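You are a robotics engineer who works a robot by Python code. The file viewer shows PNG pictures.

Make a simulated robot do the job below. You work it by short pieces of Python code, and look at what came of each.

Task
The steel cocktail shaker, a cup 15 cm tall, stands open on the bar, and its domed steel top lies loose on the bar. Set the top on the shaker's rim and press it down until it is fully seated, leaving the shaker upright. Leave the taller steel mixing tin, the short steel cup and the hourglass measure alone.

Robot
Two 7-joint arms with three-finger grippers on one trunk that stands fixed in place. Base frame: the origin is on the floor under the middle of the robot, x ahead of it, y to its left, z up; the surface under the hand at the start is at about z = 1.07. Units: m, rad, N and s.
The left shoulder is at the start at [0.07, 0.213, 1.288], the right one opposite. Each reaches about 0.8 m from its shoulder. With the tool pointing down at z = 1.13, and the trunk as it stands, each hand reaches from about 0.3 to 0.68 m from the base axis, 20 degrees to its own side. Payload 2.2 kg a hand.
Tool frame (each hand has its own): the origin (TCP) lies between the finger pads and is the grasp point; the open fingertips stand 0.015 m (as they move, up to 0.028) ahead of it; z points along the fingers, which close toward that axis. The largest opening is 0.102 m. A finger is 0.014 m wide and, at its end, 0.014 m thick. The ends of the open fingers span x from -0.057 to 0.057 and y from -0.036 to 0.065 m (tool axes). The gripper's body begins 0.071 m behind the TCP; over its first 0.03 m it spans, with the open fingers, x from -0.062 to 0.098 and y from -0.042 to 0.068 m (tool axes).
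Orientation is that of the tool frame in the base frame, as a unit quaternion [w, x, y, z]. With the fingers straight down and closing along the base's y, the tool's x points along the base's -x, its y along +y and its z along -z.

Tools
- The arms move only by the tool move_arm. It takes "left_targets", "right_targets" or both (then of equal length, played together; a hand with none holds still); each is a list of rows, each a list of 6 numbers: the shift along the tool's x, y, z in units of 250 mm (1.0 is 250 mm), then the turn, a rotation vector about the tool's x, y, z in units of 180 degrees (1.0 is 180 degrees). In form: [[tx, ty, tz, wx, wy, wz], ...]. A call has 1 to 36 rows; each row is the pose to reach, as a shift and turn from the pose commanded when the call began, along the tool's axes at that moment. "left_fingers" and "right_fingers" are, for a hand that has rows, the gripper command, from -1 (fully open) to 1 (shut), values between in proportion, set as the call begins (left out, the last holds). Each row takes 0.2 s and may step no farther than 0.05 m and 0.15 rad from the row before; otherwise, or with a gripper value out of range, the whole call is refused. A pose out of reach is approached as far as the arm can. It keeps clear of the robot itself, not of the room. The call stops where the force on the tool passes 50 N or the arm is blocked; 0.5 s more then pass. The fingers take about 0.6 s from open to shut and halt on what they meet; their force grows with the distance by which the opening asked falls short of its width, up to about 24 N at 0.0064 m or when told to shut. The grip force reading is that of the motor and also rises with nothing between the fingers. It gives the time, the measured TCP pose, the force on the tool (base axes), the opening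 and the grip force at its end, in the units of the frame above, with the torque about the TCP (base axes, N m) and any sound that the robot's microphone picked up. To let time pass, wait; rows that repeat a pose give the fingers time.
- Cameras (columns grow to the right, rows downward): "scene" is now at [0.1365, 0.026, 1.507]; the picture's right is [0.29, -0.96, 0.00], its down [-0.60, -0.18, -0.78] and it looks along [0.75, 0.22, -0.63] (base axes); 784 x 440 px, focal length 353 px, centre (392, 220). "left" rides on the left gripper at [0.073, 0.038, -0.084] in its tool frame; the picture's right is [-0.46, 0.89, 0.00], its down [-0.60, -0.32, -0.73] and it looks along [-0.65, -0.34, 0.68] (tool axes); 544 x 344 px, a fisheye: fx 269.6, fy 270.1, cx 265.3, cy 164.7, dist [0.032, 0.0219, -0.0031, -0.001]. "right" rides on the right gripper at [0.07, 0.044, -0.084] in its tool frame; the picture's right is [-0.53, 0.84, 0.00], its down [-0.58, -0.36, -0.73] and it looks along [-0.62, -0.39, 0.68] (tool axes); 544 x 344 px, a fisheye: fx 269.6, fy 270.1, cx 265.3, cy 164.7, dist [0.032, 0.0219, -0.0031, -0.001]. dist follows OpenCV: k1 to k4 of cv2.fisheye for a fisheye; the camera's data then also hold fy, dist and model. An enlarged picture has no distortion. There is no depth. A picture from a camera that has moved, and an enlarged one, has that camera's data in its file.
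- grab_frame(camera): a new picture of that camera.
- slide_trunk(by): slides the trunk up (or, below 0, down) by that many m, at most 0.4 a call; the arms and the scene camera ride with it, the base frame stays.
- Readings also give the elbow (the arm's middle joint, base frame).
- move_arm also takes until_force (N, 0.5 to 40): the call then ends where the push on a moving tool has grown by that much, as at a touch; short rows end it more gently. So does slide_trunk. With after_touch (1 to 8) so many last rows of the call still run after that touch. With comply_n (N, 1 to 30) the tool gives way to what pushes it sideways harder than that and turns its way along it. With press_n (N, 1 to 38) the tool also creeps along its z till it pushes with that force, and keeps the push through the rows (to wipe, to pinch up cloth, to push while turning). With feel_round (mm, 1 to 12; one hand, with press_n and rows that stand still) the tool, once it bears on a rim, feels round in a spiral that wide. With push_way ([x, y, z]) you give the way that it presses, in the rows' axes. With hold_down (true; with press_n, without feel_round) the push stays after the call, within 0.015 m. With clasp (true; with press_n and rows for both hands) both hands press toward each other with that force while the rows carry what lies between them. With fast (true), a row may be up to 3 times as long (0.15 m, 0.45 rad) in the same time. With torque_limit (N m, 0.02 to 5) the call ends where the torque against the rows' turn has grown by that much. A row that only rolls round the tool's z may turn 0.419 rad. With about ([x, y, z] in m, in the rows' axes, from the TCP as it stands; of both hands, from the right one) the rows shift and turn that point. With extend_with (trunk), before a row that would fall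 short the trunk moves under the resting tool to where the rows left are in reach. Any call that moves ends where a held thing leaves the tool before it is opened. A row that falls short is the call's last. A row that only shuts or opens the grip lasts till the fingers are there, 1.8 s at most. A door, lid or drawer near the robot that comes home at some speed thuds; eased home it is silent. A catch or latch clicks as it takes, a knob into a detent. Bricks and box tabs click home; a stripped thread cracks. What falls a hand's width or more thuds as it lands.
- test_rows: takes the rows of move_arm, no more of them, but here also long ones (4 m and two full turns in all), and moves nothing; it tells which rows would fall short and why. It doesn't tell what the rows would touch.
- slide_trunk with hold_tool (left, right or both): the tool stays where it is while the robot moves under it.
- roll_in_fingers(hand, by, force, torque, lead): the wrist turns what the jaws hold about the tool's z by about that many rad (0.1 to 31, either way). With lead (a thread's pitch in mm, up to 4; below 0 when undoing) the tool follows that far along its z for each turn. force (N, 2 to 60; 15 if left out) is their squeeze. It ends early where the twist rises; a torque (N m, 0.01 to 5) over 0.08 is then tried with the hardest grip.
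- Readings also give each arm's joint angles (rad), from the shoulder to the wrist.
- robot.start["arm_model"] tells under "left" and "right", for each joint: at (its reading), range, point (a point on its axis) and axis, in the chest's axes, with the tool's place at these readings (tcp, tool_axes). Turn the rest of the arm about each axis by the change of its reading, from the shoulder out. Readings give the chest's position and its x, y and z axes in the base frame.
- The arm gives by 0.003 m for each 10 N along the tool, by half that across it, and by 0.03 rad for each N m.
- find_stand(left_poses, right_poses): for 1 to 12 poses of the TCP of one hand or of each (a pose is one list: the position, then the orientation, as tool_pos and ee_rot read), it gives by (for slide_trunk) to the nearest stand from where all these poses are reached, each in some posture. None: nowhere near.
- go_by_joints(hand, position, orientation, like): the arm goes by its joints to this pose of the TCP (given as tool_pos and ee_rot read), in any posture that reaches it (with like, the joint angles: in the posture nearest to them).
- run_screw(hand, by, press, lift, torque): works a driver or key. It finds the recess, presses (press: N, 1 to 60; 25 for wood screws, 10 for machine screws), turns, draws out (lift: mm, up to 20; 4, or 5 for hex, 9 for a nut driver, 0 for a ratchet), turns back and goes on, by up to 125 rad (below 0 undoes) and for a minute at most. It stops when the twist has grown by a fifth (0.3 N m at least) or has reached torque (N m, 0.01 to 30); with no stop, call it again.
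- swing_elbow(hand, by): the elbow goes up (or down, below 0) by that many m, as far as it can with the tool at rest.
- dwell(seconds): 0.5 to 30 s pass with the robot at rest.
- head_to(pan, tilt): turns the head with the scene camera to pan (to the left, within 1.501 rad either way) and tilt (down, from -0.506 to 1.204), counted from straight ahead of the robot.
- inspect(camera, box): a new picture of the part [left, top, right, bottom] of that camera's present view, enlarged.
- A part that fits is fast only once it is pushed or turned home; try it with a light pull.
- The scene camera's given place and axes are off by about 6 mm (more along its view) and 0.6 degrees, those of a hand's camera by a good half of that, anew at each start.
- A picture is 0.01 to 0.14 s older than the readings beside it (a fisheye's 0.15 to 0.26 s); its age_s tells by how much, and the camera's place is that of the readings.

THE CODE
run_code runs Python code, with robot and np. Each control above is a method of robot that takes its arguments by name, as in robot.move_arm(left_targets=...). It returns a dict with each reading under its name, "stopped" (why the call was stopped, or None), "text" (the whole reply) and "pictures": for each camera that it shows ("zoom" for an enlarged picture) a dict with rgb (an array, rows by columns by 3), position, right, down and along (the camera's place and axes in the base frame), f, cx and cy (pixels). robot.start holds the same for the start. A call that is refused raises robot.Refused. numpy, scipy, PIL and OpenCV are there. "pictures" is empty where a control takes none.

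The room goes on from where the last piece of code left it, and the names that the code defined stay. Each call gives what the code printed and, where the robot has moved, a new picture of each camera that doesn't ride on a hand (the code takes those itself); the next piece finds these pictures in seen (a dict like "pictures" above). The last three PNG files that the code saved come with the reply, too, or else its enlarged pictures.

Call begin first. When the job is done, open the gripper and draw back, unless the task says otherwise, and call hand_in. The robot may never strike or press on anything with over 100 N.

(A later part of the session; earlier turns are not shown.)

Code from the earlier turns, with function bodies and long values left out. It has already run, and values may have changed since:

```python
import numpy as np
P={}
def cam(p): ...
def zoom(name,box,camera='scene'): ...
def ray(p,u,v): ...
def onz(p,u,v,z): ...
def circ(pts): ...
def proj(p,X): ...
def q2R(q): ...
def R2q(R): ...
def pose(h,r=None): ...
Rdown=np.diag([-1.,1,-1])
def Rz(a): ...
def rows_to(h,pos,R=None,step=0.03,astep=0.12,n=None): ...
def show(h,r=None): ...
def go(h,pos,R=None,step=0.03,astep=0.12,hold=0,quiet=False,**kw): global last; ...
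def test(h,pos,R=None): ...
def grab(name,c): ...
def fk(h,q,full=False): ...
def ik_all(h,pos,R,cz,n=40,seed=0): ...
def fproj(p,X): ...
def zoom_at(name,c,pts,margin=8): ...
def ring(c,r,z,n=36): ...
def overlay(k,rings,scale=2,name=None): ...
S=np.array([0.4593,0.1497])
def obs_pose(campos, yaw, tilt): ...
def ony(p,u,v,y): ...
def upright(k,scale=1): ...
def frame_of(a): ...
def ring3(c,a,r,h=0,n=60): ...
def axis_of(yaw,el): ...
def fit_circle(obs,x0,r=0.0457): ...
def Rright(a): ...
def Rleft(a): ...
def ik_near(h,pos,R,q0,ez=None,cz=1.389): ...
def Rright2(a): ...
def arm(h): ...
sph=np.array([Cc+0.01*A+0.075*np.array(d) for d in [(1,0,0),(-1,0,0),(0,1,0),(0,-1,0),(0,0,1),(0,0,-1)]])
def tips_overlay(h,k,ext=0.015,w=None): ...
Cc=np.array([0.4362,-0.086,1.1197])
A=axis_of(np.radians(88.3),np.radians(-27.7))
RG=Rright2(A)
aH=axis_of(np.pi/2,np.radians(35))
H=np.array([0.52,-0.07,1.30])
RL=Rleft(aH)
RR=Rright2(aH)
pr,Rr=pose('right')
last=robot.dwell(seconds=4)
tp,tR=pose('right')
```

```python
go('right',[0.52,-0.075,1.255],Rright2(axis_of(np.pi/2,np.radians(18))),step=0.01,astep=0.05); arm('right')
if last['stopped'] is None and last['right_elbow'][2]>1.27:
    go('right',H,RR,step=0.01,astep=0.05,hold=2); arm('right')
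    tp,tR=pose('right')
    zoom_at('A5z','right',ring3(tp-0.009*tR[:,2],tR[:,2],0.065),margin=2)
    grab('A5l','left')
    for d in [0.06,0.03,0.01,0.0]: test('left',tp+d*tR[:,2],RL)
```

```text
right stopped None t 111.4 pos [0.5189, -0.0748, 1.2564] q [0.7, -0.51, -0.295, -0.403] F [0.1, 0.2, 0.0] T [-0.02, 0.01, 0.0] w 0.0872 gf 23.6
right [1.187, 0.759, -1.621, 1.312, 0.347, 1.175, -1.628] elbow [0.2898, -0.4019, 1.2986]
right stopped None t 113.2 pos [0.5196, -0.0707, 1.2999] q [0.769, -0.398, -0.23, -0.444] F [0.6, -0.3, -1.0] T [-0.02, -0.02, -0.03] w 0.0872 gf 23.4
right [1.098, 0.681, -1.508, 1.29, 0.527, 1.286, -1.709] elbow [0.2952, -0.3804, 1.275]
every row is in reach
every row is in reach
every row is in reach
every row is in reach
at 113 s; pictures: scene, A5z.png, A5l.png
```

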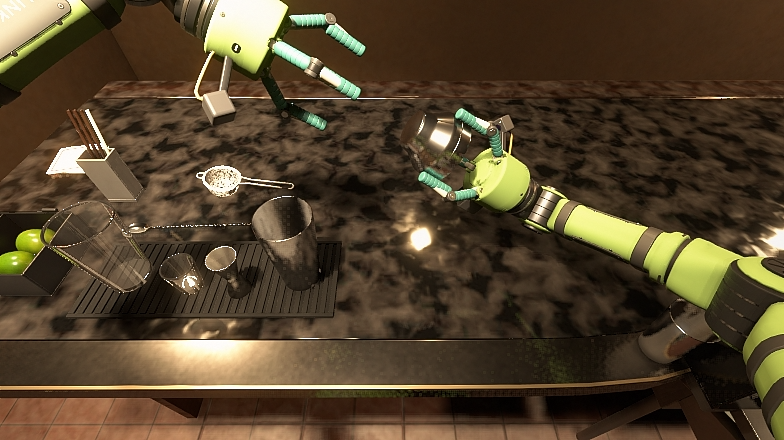

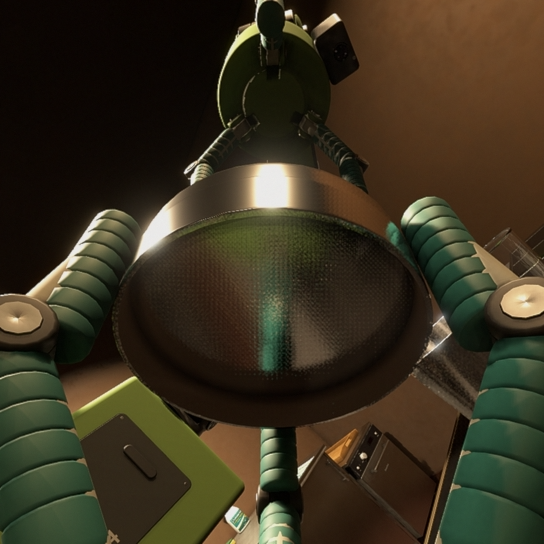

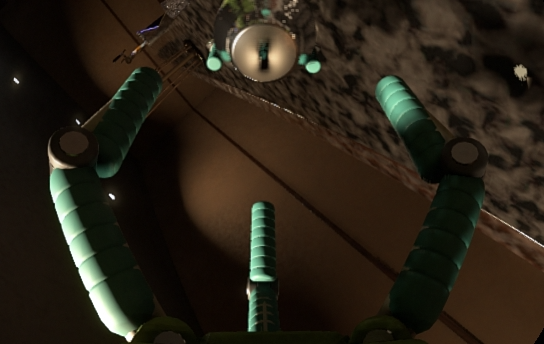

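```python
tp,tR=pose('right'); aH=tR[:,2]; RL=Rleft(aH)
go('left',tp+0.08*aH,RL,step=0.02,hold=1)
go('left',tp+0.04*aH,RL,step=0.01,hold=2,until_force=3)
tp,tR=pose('right'); lp,lR=pose('left'); print('rel',lR.T@(tp-lp),lR.T@tR[:,2])
zoom_at('H1l','left',np.r_[ring3(tp,aH,0.068),ring3(tp+0.055*aH,aH,0.03)],margin=2)
zoom_at('H1r','right',ring3(tp,aH,0.075),margin=2)
zoom_at('H1s','scene',np.r_[ring3(tp-0.03*aH,aH,0.07),ring3(tp+0.08*aH,aH,0.07)],margin=2)
```

```text
left stopped None t 114.7 pos [0.5201, -0.0078, 1.347] q [0.0, -0.003, 0.888, -0.461] F [0.0, 0.1, -0.2] T [-0.02, -0.03, 0.02] w 0.1001 gf 0.1
left stopped None t 116.7 pos [0.5187, -0.0381, 1.3227] q [-0.002, 0.001, 0.887, -0.461] F [-0.1, 0.1, -1.0] T [0.01, 0.01, 0.01] w 0.1001 gf 0.0
rel [-6.81064250e-04  4.74497521e-05  4.04757199e-02] [ 0.00712489 -0.00189627 -0.99997282]
at 117 s; pictures: scene, H1l.png, H1r.png, H1s.png
```

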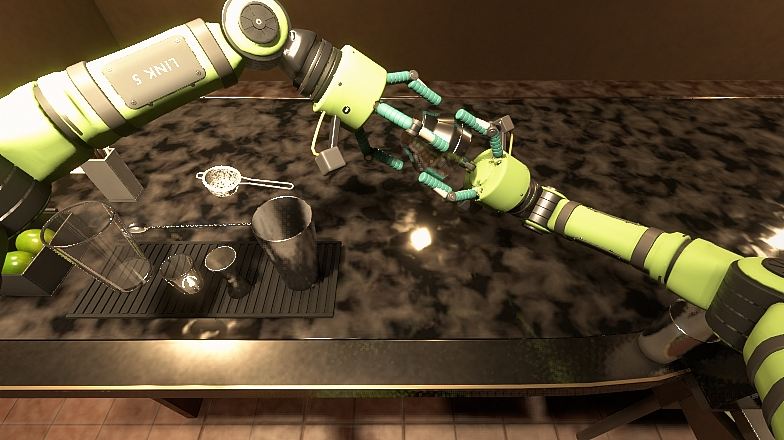

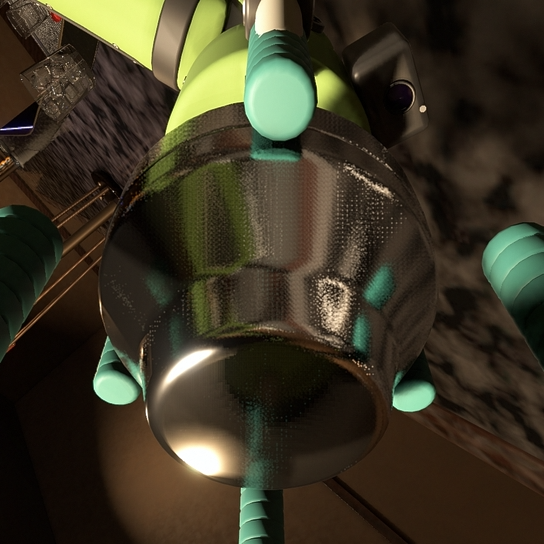

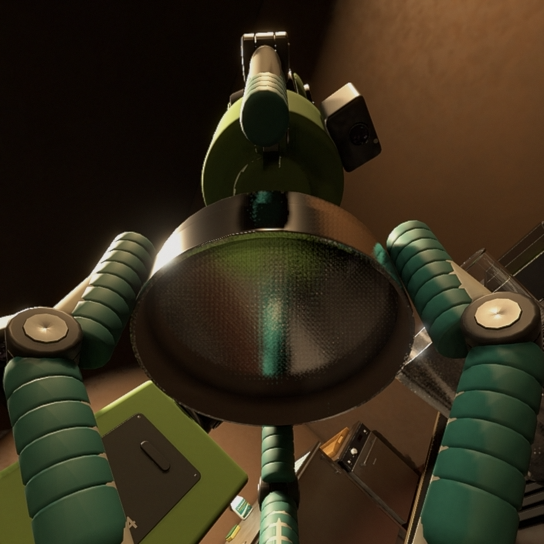

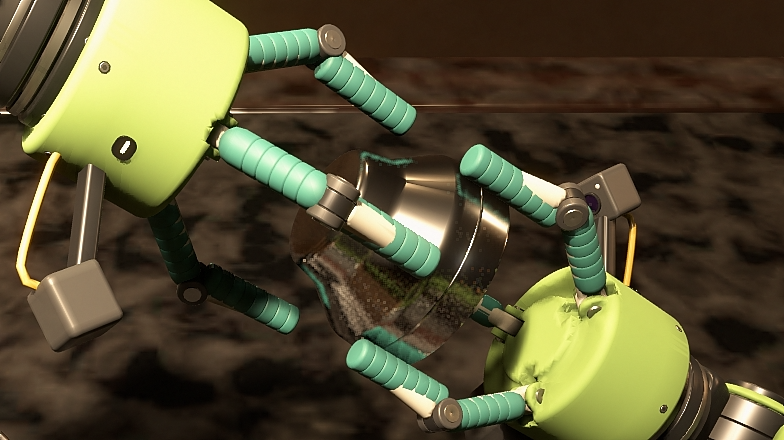

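```python
go('left',tp+0.0108*aH,RL,step=0.005,hold=2,until_force=3)
tp,tR=pose('right'); lp,lR=pose('left'); print('rel',lR.T@(tp-lp),lR.T@tR[:,2]); show('right')
zoom_at('H2l','left',np.r_[ring3(tp,aH,0.068),ring3(tp+0.055*aH,aH,0.03)],margin=2)
zoom_at('H2r','right',ring3(tp,aH,0.075),margin=2)
zoom_at('H2s','scene',np.r_[ring3(tp-0.03*aH,aH,0.07),ring3(tp+0.06*aH,aH,0.07)],margin=2)
```

```text
left stopped None t 118.6 pos [0.5205, -0.0616, 1.3075] q [0.001, -0.002, 0.889, -0.457] F [0.3, -0.1, 0.2] T [-0.01, 0.02, -0.01] w 0.1001 gf 0.0
rel [3.76260415e-05 1.55919984e-03 1.15679506e-02] [-9.75886332e-04  7.05243345e-03 -9.99974655e-01]
right stopped None t 118.6 pos [0.5205, -0.0701, 1.2995] q [0.769, -0.398, -0.231, -0.443] F [0.9, 0.6, -1.5] T [0.0, -0.04, -0.02] w 0.0872 gf 23.1
at 119 s; pictures: scene, H2l.png, H2r.png, H2s.png
```

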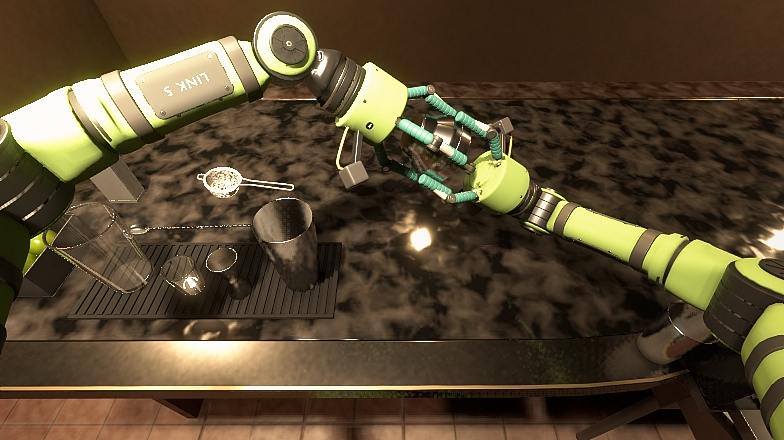

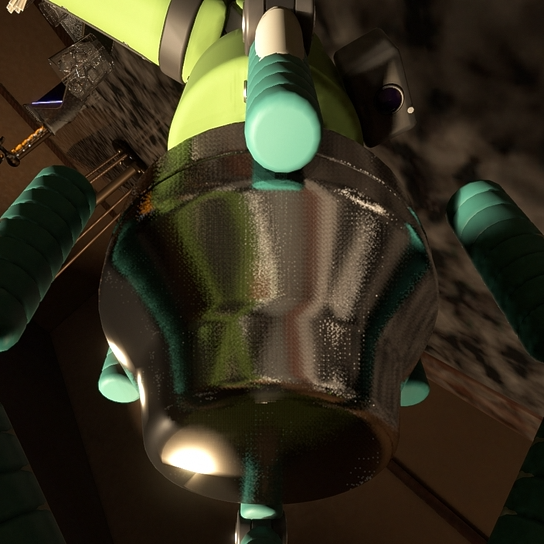

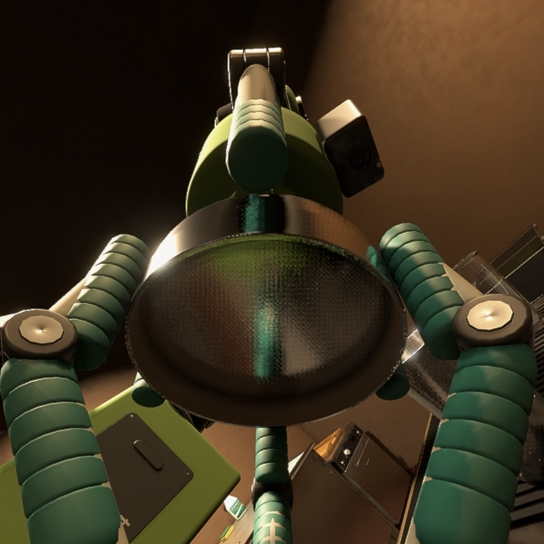

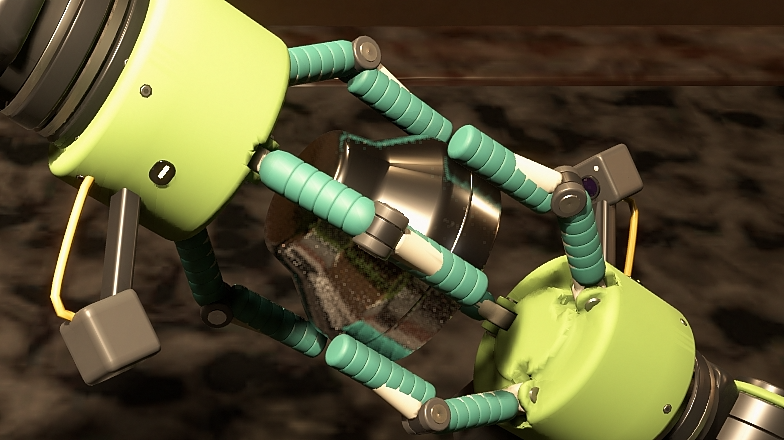

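```python
last=robot.move_arm(left_targets=[[0,0.001/0.25,0.001/0.25,0,0,0]]*3); show('left')
tp,tR=pose('right'); lp,lR=pose('left'); print('rel',lR.T@(tp-lp),lR.T@tR[:,2])
last=robot.move_arm(left_targets=[[0]*6]*3,left_fingers=-0.8); show('left'); show('right')
last=robot.move_arm(left_targets=[[0]*6]*4,left_fingers=1); show('left'); show('right')
zoom_at('H3r','right',ring3(tp,aH,0.075),margin=2)
zoom_at('H3s','scene',np.r_[ring3(tp-0.03*aH,aH,0.07),ring3(tp+0.06*aH,aH,0.07)],margin=2)
```

```text
left stopped None t 119.3 pos [0.521, -0.0629, 1.3063] q [0.001, -0.002, 0.889, -0.457] F [-0.7, -0.8, -0.5] T [0.04, -0.02, -0.01] w 0.1001 gf 0.2
rel [0.00033186 0.00142198 0.00986954] [-9.75886332e-04  7.05243345e-03 -9.99974655e-01]
left stopped None t 120.3 pos [0.521, -0.063, 1.3063] q [0.001, -0.002, 0.889, -0.457] F [-0.7, -0.1, 1.7] T [-0.02, 0.05, 0.02] w 0.09 gf 0.6
right stopped None t 120.3 pos [0.5207, -0.0701, 1.2992] q [0.769, -0.398, -0.23, -0.444] F [1.4, 0.5, -1.8] T [-0.04, -0.02, -0.02] w 0.0872 gf 23.5
left stopped None t 121.5 pos [0.5209, -0.0626, 1.3067] q [0.001, -0.001, 0.888, -0.459] F [-0.8, -2.0, 3.6] T [0.04, 0.0, 0.01] w 0.0878 gf 24.3
right stopped None t 121.5 pos [0.5199, -0.0704, 1.3001] q [0.769, -0.4, -0.23, -0.443] F [0.6, 1.5, -3.7] T [-0.08, 0.0, 0.03] w 0.0872 gf 23.5
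at 122 s; pictures: scene, H3r.png, H3s.png
```

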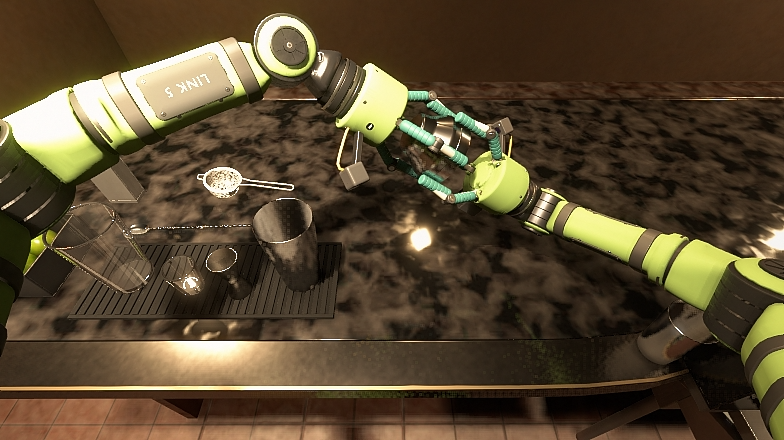

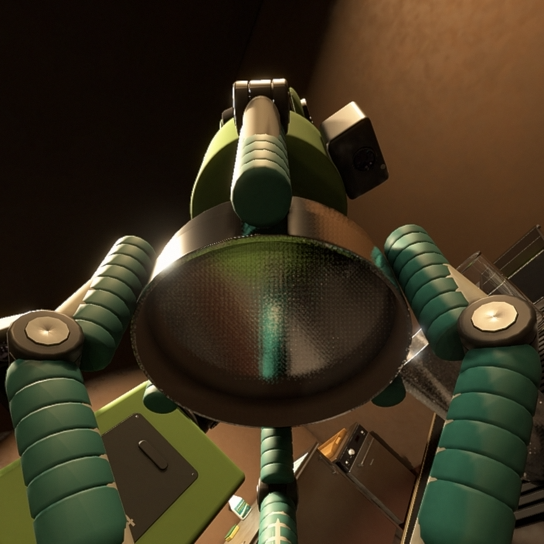

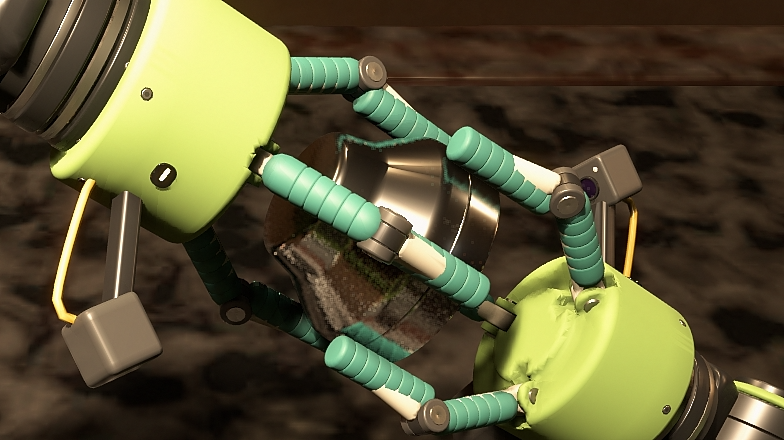

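```python
last=robot.move_arm(right_targets=[[0]*6]*4,right_fingers=-1); show('left'); show('right')
last=robot.dwell(seconds=3); show('left')
lp,lR=pose('left')
zoom_at('H4l','left',np.r_[ring3(lp+0.018*lR[:,2],aH,0.06),ring3(lp-0.045*lR[:,2],aH,0.03)],margin=2)
if last['left_grip_width']>0.085:
    go('left',lp+0.07*aH,None,step=0.008,hold=2); show('right')
    lp,lR=pose('left')
    zoom_at('H5l','left',np.r_[ring3(lp+0.018*lR[:,2],aH,0.06),ring3(lp-0.045*lR[:,2],aH,0.03)],margin=2)
    zoom_at('H5r','right',ring3(lp+0.018*lR[:,2],aH,0.065),margin=2)
```

```text
left stopped None t 122.7 pos [0.5207, -0.0619, 1.3058] q [0.0, -0.001, 0.889, -0.459] F [-0.2, -0.5, 0.8] T [0.03, -0.01, 0.02] w 0.0878 gf 23.7
right stopped None t 122.7 pos [0.52, -0.0701, 1.3002] q [0.769, -0.4, -0.23, -0.443] F [-0.3, -0.3, 0.8] T [0.0, 0.0, 0.03] w 0.0998 gf 0.0
left stopped None t 125.7 pos [0.5207, -0.062, 1.3059] q [0.0, -0.001, 0.889, -0.459] F [-1.0, 0.6, 0.6] T [0.0, -0.02, 0.01] w 0.0878 gf 23.5
left stopped None t 128.1 pos [0.5208, -0.0053, 1.3464] q [0.002, -0.001, 0.888, -0.459] F [-0.9, 0.0, 0.2] T [-0.04, -0.02, -0.01] w 0.0878 gf 24.2
right stopped None t 128.1 pos [0.5201, -0.0701, 1.3002] q [0.769, -0.4, -0.23, -0.443] F [0.4, 0.8, 0.6] T [0.01, -0.02, -0.04] w 0.0998 gf 0.1
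at 128 s; pictures: scene, H4l.png, H5l.png, H5r.png
```

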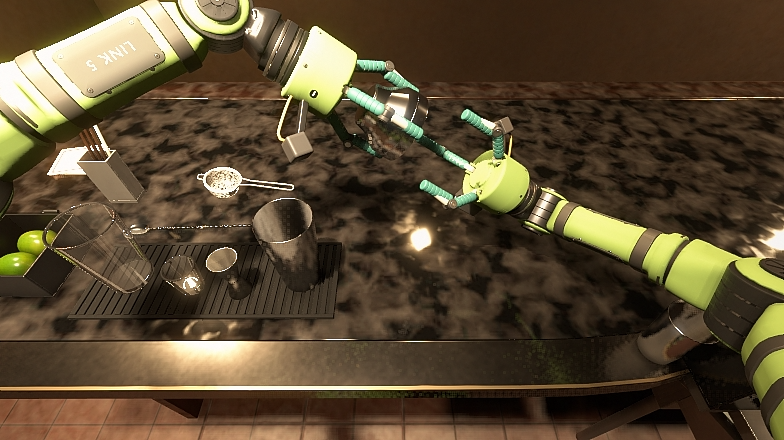

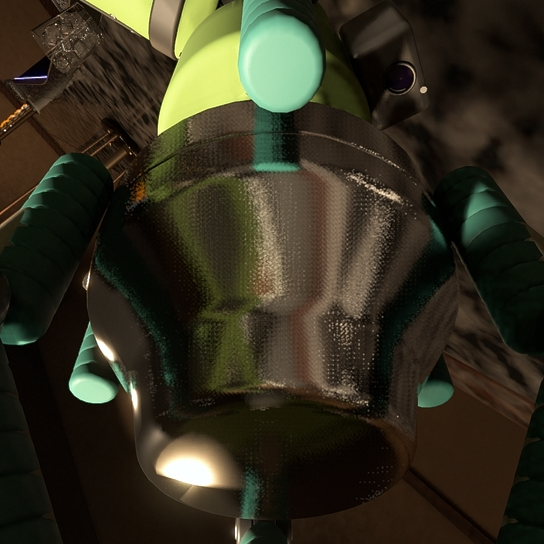

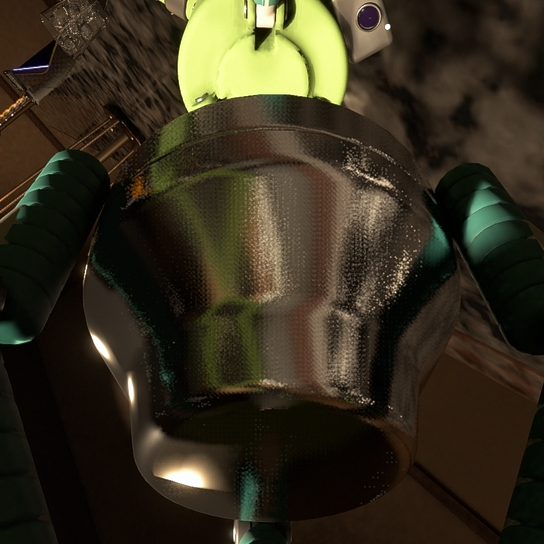

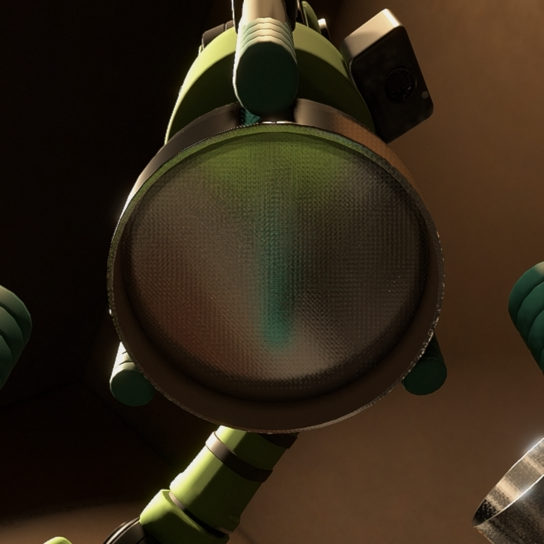

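```python
go('left',[0.52,0.04,1.34],None,step=0.01)
go('right',[0.51,-0.12,1.35],Rright2(axis_of(np.pi/2,np.radians(10))),step=0.02,astep=0.08); arm('right')
go('left',[0.52,0.08,1.31],Rdown,step=0.01,astep=0.05,hold=1); arm('left')
pos,R=obs_pose([0.4593,-0.13,1.232],1.57,1.0); print(pos)
test('right',[0.48,-0.12,1.33],R)
```

```text
left stopped None t 129.5 pos [0.5183, 0.0415, 1.3403] q [0.002, -0.002, 0.888, -0.46] F [0.6, -0.2, -0.5] T [-0.01, -0.01, 0.02] w 0.0878 gf 23.2
right stopped None t 131.3 pos [0.5102, -0.1223, 1.3483] q [0.663, -0.555, -0.321, -0.386] F [0.1, 0.9, 0.2] T [-0.01, 0.03, 0.02] w 0.0998 gf 0.2
right [1.429, 0.979, -1.628, 1.508, 0.236, 1.086, -1.354] elbow [0.2579, -0.4477, 1.363]
left stopped None t 135.7 pos [0.5222, 0.0804, 1.3084] q [0.003, 0.001, 1.0, 0.0] F [-0.1, 0.2, -0.1] T [0.01, -0.01, -0.01] w 0.0878 gf 23.4
left [1.962, 0.363, -1.731, 1.353, -1.218, 1.628, -2.171] elbow [0.3413, 0.2936, 1.4967]
[ 0.45939186 -0.01464422  1.25618752]
every row is in reach
at 136 s; pictures: scene
```

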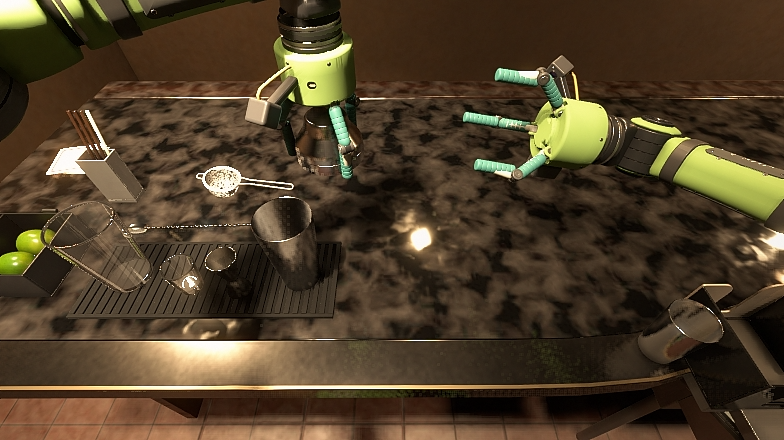

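```python
go('left',[S[0],S[1],1.295],Rdown,step=0.01)
go('left',[S[0],S[1],1.266],Rdown,step=0.006,hold=2,until_force=3); arm('left')
go('right',[0.48,-0.12,1.33],R); arm('right')
go('right',pos,R,step=0.02,hold=2); arm('right')
def side(name,z0=1.205,z1=1.30,r=0.06):
    zoom_at(name,'right',np.r_[ring(S,r,z0),ring(S,r,z1)],margin=0); upright(name,1.5)
side('S1')
zoom_at('S1s','scene',np.r_[ring(S,0.06,1.2),ring(S,0.06,1.29)],margin=0)
zoom_at('S1l','left',np.r_[ring(S,0.06,1.227),ring(S,0.04,1.18)],margin=0)
```

```text
left stopped None t 138.1 pos [0.4591, 0.1478, 1.2957] q [0.0, -0.001, 1.0, -0.001] F [-1.0, 0.5, -0.1] T [0.0, -0.02, 0.05] w 0.0878 gf 23.4
left stopped None t 139.9 pos [0.4603, 0.1518, 1.266] q [0.0, -0.002, 1.0, 0.0] F [0.4, 0.1, -0.3] T [-0.01, 0.0, 0.04] w 0.0878 gf 23.1
left [1.963, 0.689, -1.775, 1.801, -1.267, 1.552, -2.063] elbow [0.3021, 0.3848, 1.4765]
right stopped None t 144.1 pos [0.4794, -0.1183, 1.3307] q [-0.421, 0.767, -0.426, -0.231] F [0.1, 0.3, 0.0] T [-0.01, -0.02, 0.02] w 0.0998 gf 0.0
right [2.175, 0.939, -2.213, 1.728, -0.26, 0.932, 1.227] elbow [0.2429, -0.4454, 1.4825]
right stopped None t 146.0 pos [0.458, -0.0162, 1.2547] q [-0.419, 0.767, -0.426, -0.232] F [-0.2, 0.3, 1.4] T [-0.02, -0.03, -0.02] w 0.0998 gf 0.0
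right [1.986, 0.744, -2.178, 1.88, -0.272, 0.536, 1.225] elbow [0.2952, -0.3997, 1.4711]
at 146 s; pictures: scene, S1.png, S1s.png, S1l.png
```

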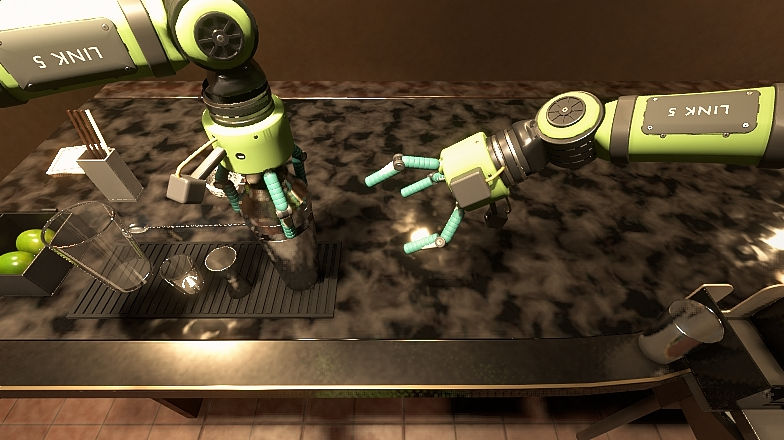

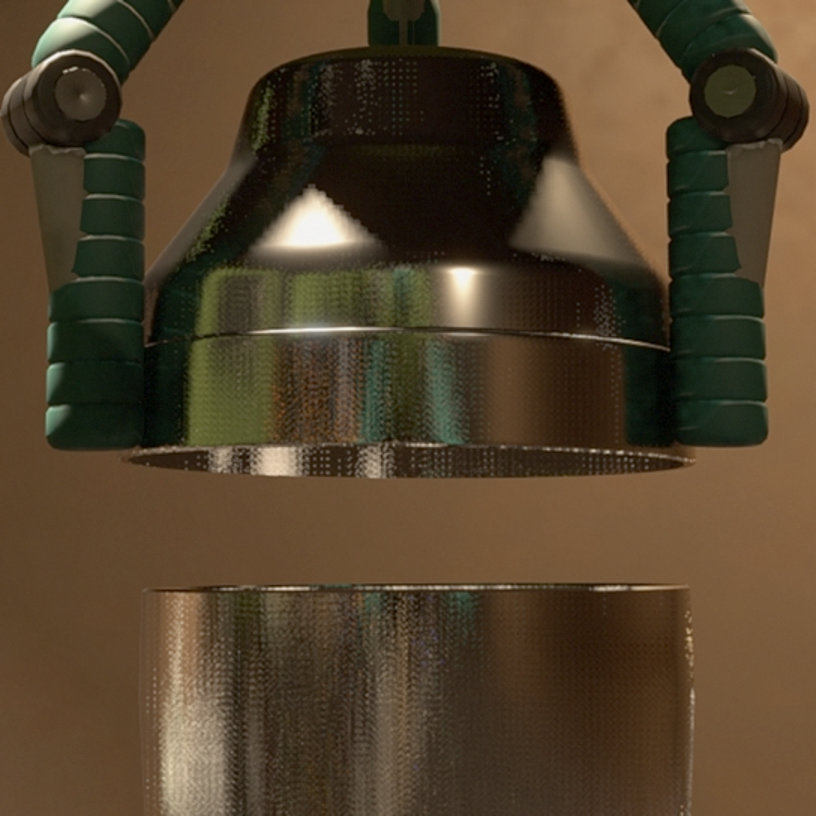

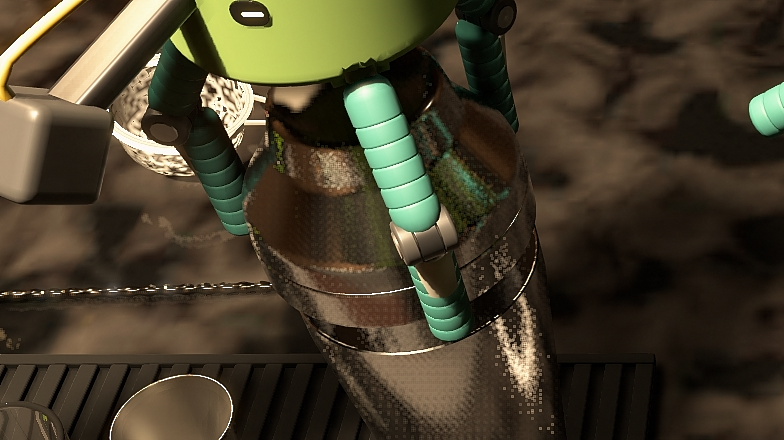

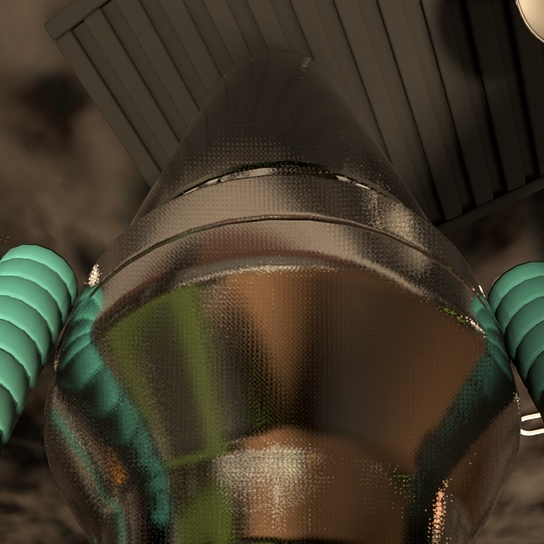

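```python
def sp(k,u,v,y,sc=1.5): return ony(P[k],543-((u+.5)/sc-.5),543-((v+.5)/sc-.5),y)
lp,lR=pose('left'); print(lp, P['S1']['position'])
for nm,l,r_ in [('edge',(122,460),(696,461)),('rim',(142,591),(692,589)),('knob',(250,100),(564,100))]:
    a=sp('S1',*l,S[1]);b=sp('S1',*r_,S[1]); print(nm,np.round((a+b)/2,4),'r',round(np.linalg.norm(a-b)/2,4),'dz',round(a[2]-b[2],4))
print('edge near',sp('S1',409,443,S[1]-0.0455),'far',sp('S1',409,478,S[1]+0.0455))
print('rim near',sp('S1',417,590,S[1]-0.0435),'far',sp('S1',417,584,S[1]+0.0435))
print('step near',sp('S1',409,329,S[1]-0.0455),'knobtop',sp('S1',409,45,S[1]-0.022))
overlay('S1s',[(ring(S,0.0435,1.227,90),'cyan'),(ring(lp,0.0455,1.247,90),'red'),(ring(lp,0.0457,1.262,90),'yellow')],scale=2)
overlay('S1l',[(ring(S,0.0435,1.227,90),'cyan'),(ring(lp,0.0455,1.247,90),'red'),(ring(lp,0.0457,1.262,90),'yellow')],scale=2)
```

```text
[0.4601 0.1515 1.2663] [ 0.4588 -0.1324  1.2301]
edge [0.46   0.1497 1.2455] r 0.0451 dz 0.0004
rim [0.4611 0.1497 1.2259] r 0.0425 dz -0.0
knob [0.4598 0.1497 1.3041] r 0.026 dz 0.0001
edge near [0.45976579 0.1042     1.24529511] far [0.46011491 0.1952     1.24486212]
rim near [0.46075147 0.1062     1.22650811] far [0.46146786 0.1932     1.22623177]
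step near [0.45981942 0.1042     1.26036894] knobtop [0.46007606 0.1277     1.30704718]
at 146 s; pictures: S1s_o.png, S1l_o.png
```

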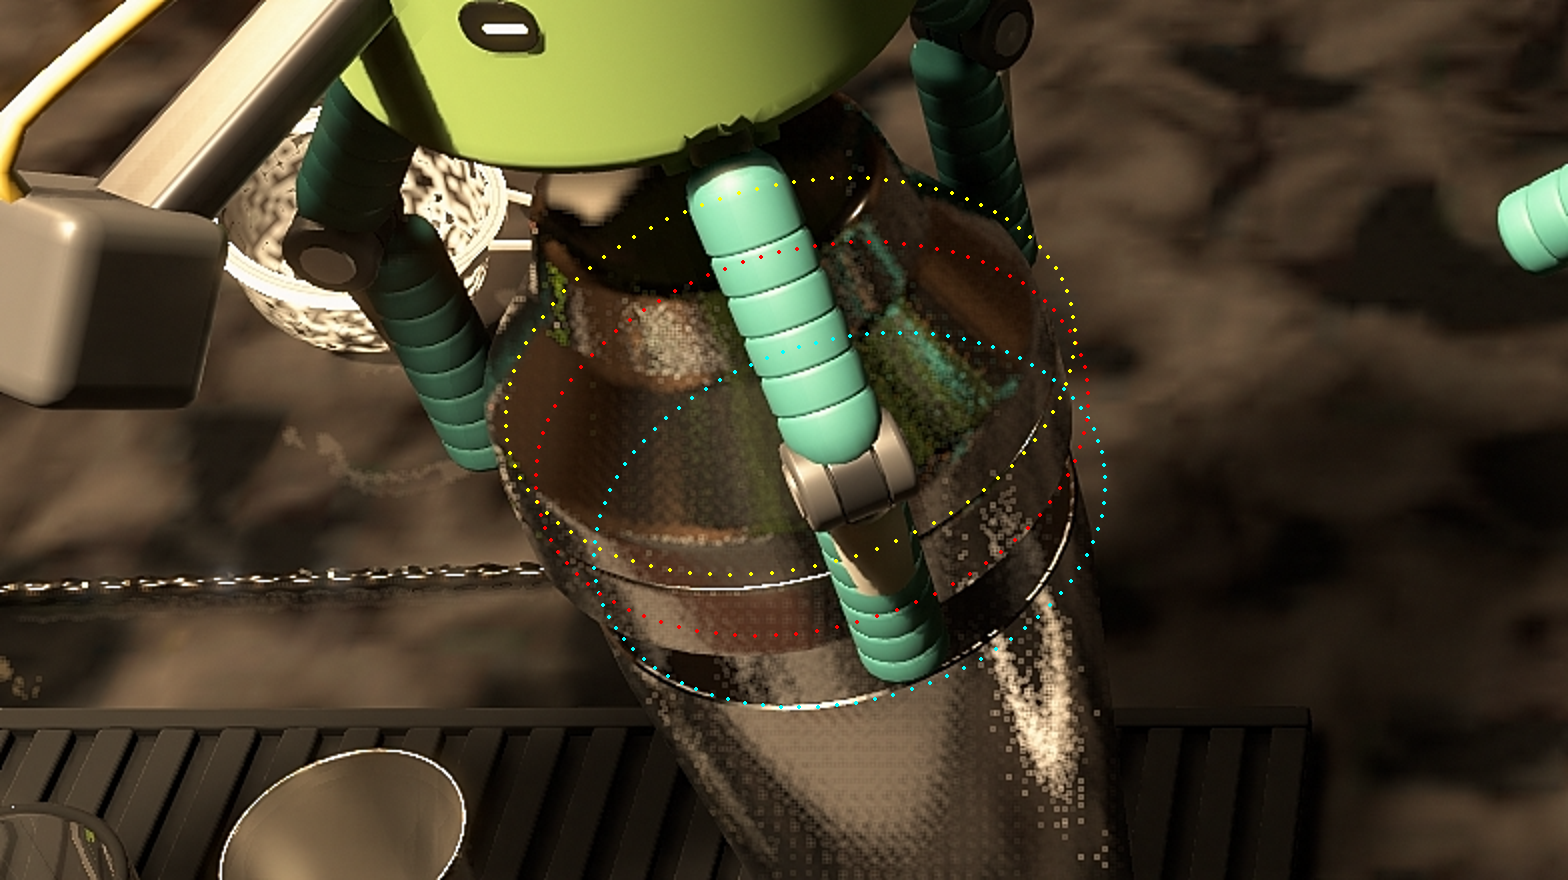

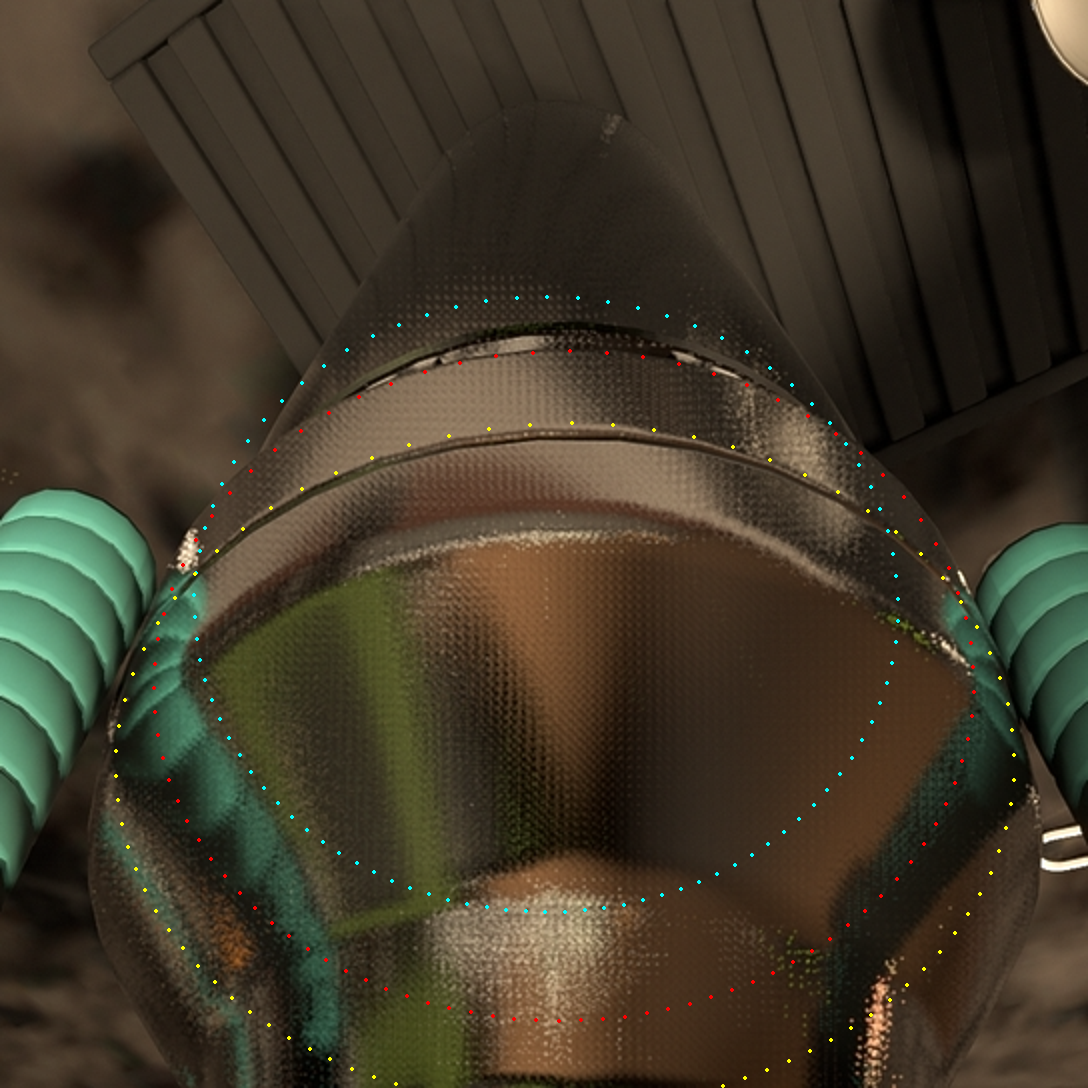

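```python
S2=np.array([0.4613,0.1503])
go('left',[S2[0],S2[1],1.251],Rdown,step=0.004,hold=2,until_force=3)
side('S2')
zoom_at('S2s','scene',np.r_[ring(S,0.055,1.2),ring(S,0.055,1.26)],margin=0)
zoom_at('S2l','left',np.r_[ring(S,0.055,1.227),ring(S,0.04,1.18)],margin=0)
```

```text
left stopped None t 147.4 pos [0.4596, 0.1489, 1.2502] q [0.001, 0.004, 1.0, 0.004] F [-0.4, 0.2, -1.2] T [0.03, -0.01, 0.02] w 0.0878 gf 23.3
at 147 s; pictures: scene, S2.png, S2s.png, S2l.png
```

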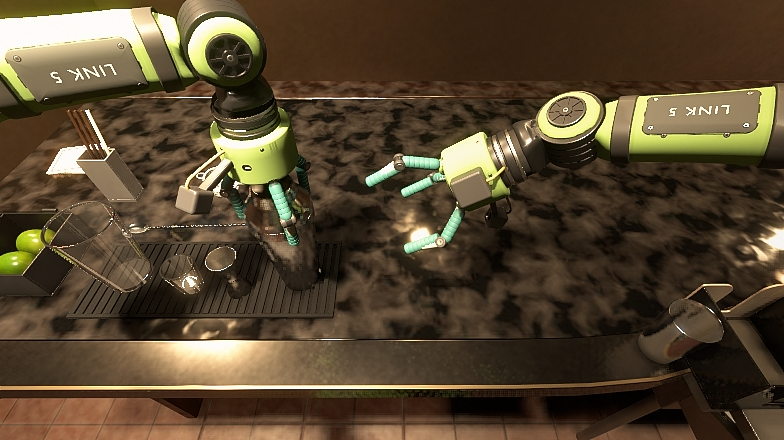

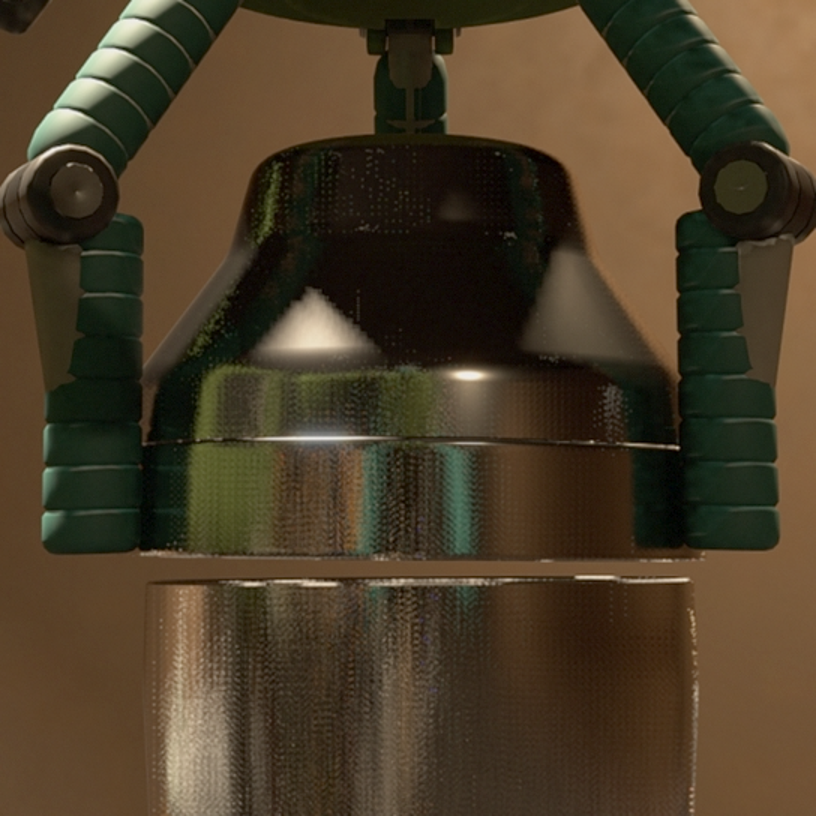

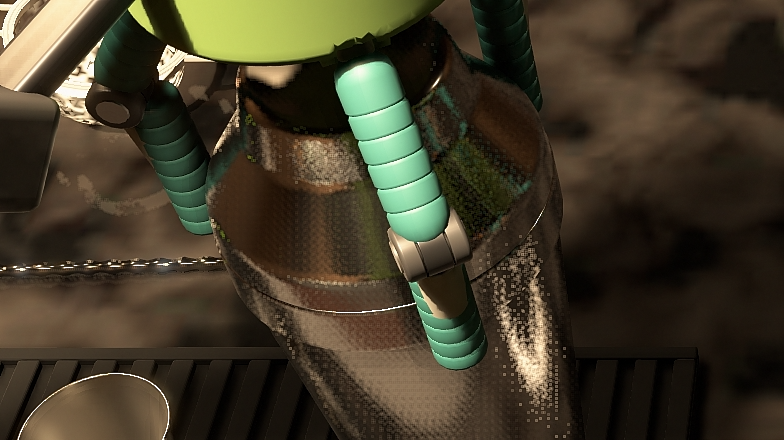

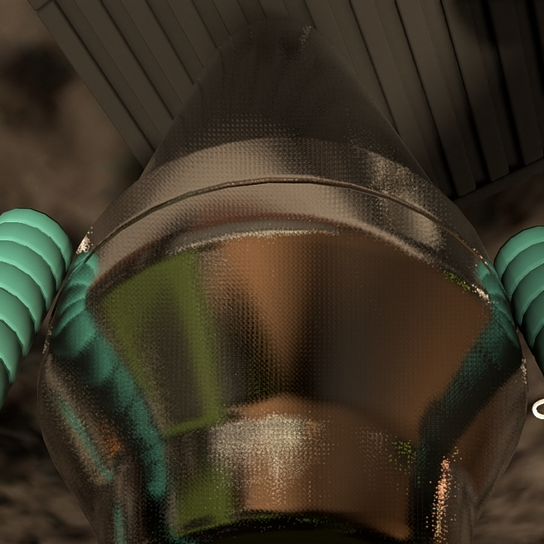

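```python
def rel(h,d,n=1,hold=0,**kw):
    global last
    R0=pose(h)[1]; t=R0.T@np.array(d)
    rows=[list(np.r_[t*(i+1)/n/0.25,0,0,0]) for i in range(n)]; rows+=[rows[-1]]*hold
    last=robot.move_arm(**{h+'_targets':rows},**kw); show(h); return last
rel('left',[0.0013,0.0009,0],n=1,hold=2)
side('S3')
rel('left',[0,0,-0.012],n=12,until_force=3)
side('S4')
```

```text
left stopped None t 148.1 pos [0.4613, 0.1521, 1.2516] q [0.001, 0.003, 1.0, 0.003] F [-0.7, -0.2, -1.3] T [-0.02, -0.02, -0.01] w 0.0878 gf 24.1
left stopped None t 150.8 pos [0.4608, 0.1508, 1.2383] q [0.001, 0.003, 1.0, 0.003] F [0.1, -0.5, -1.0] T [0.01, -0.01, -0.02] w 0.0878 gf 23.7
at 151 s; pictures: scene, S3.png, S4.png
```

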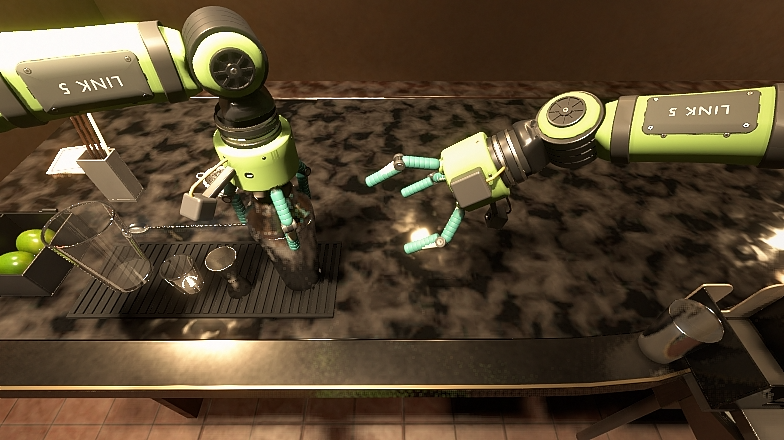

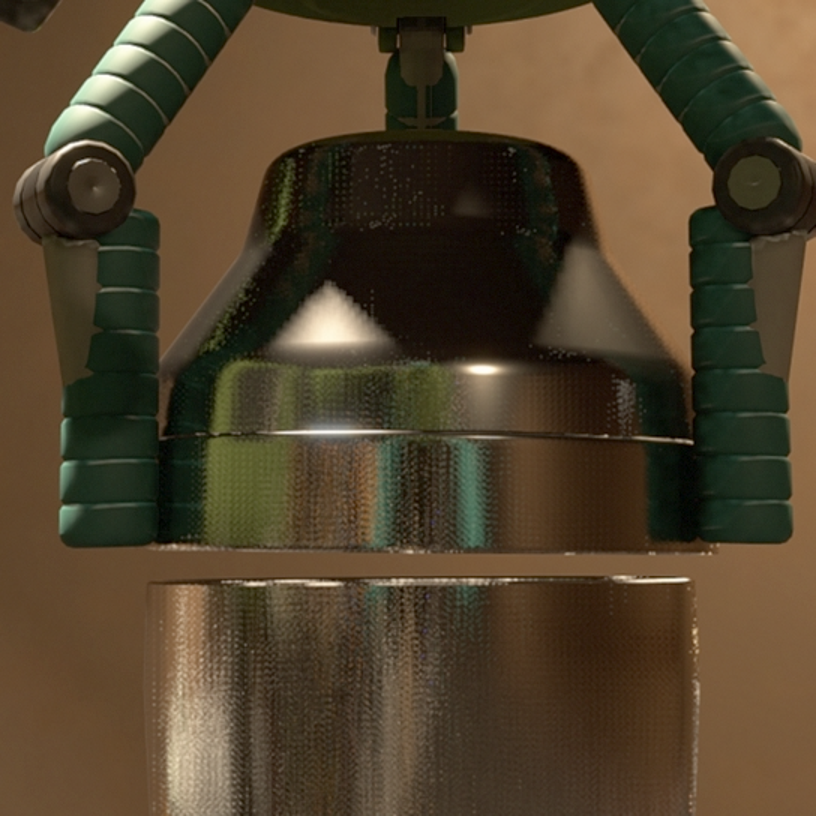

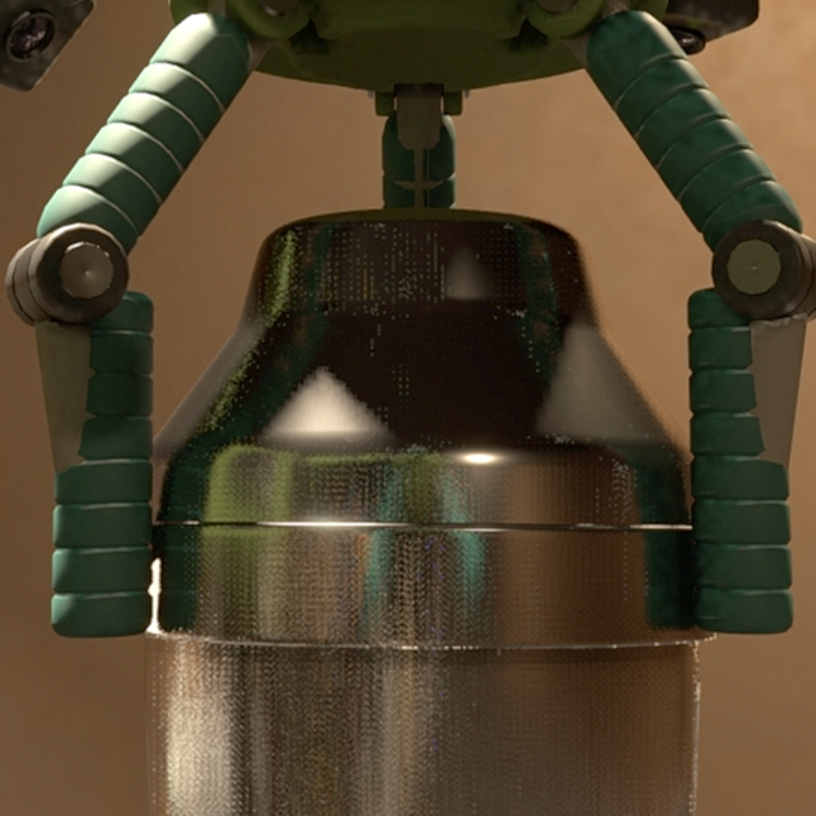

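```python
def depth(name):
    # heights of the top's lower edge and step in the side picture
    pass
rel('left',[0,0,-0.012],n=12,until_force=4); print(last['text'])
last=robot.dwell(seconds=0.6); print(last['left_force'],last.get('left_mean force'),last['left_tool_pos'])
side('S5')
```

```text
left stopped stopped in row 9 (left hand): the force on the tool changed by as much as was asked; the commanded pose now lies on the row's line, as far along as the tool got t 153.0 pos [0.4605, 0.1512, 1.2339] q [0.001, 0.003, 1.0, 0.003] F [0.9, 0.1, 0.4] T [-0.02, -0.02, 0.0] w 0.0878 gf 24.0
time: 153.0
left_tool_pos: [0.4605, 0.1512, 1.2339]
left_ee_rot: [0.001, 0.003, 1.0, 0.003]
left_force: [0.9, 0.1, 0.4]
left_wrist_torque: [-0.02, -0.02, 0.0]
left_grip_width: 0.0878
left_grip_force: 24.0
left_joint angles: [1.899, 0.689, -1.801, 1.82, -1.335, 1.497, -2.056]
left_elbow: [0.3074, 0.3824, 1.4614]
right_tool_pos: [0.4584, -0.0184, 1.2559]
right_ee_rot: [-0.419, 0.767, -0.427, -0.232]
right_force: [-1.4, 0.5, 0.3]
right_wrist_torque: [-0.01, 0.03, 0.01]
right_grip_width: 0.0998
right_grip_force: 0.1
right_joint angles: [1.986, 0.745, -2.178, 1.88, -0.272, 0.538, 1.225]
right_elbow: [0.2917, -0.4021, 1.4655]
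left joints allow a turn about the tool's z of: [0.873, -5.236]
trunk travel left (down, up): [-0.926, 0.014]
chest position: [-0.0013, 0.0005, 1.388]
chest axes: [[1.0, 0.0, 0.0], [0.0, 1.0, 0.0], [0.0, 0.0, 1.0]]
head pan, tilt: [0.0, 0.852]
stopped in row 9 (left hand): the force on the tool changed by as much as was asked; the commanded pose now lies on the row's line, as far along as the tool got
[-0.7, -0.1, 0.6] [0.02, 0.24, 0.79] [0.4604, 0.1512, 1.2339]
at 154 s; pictures: scene, S5.png
```

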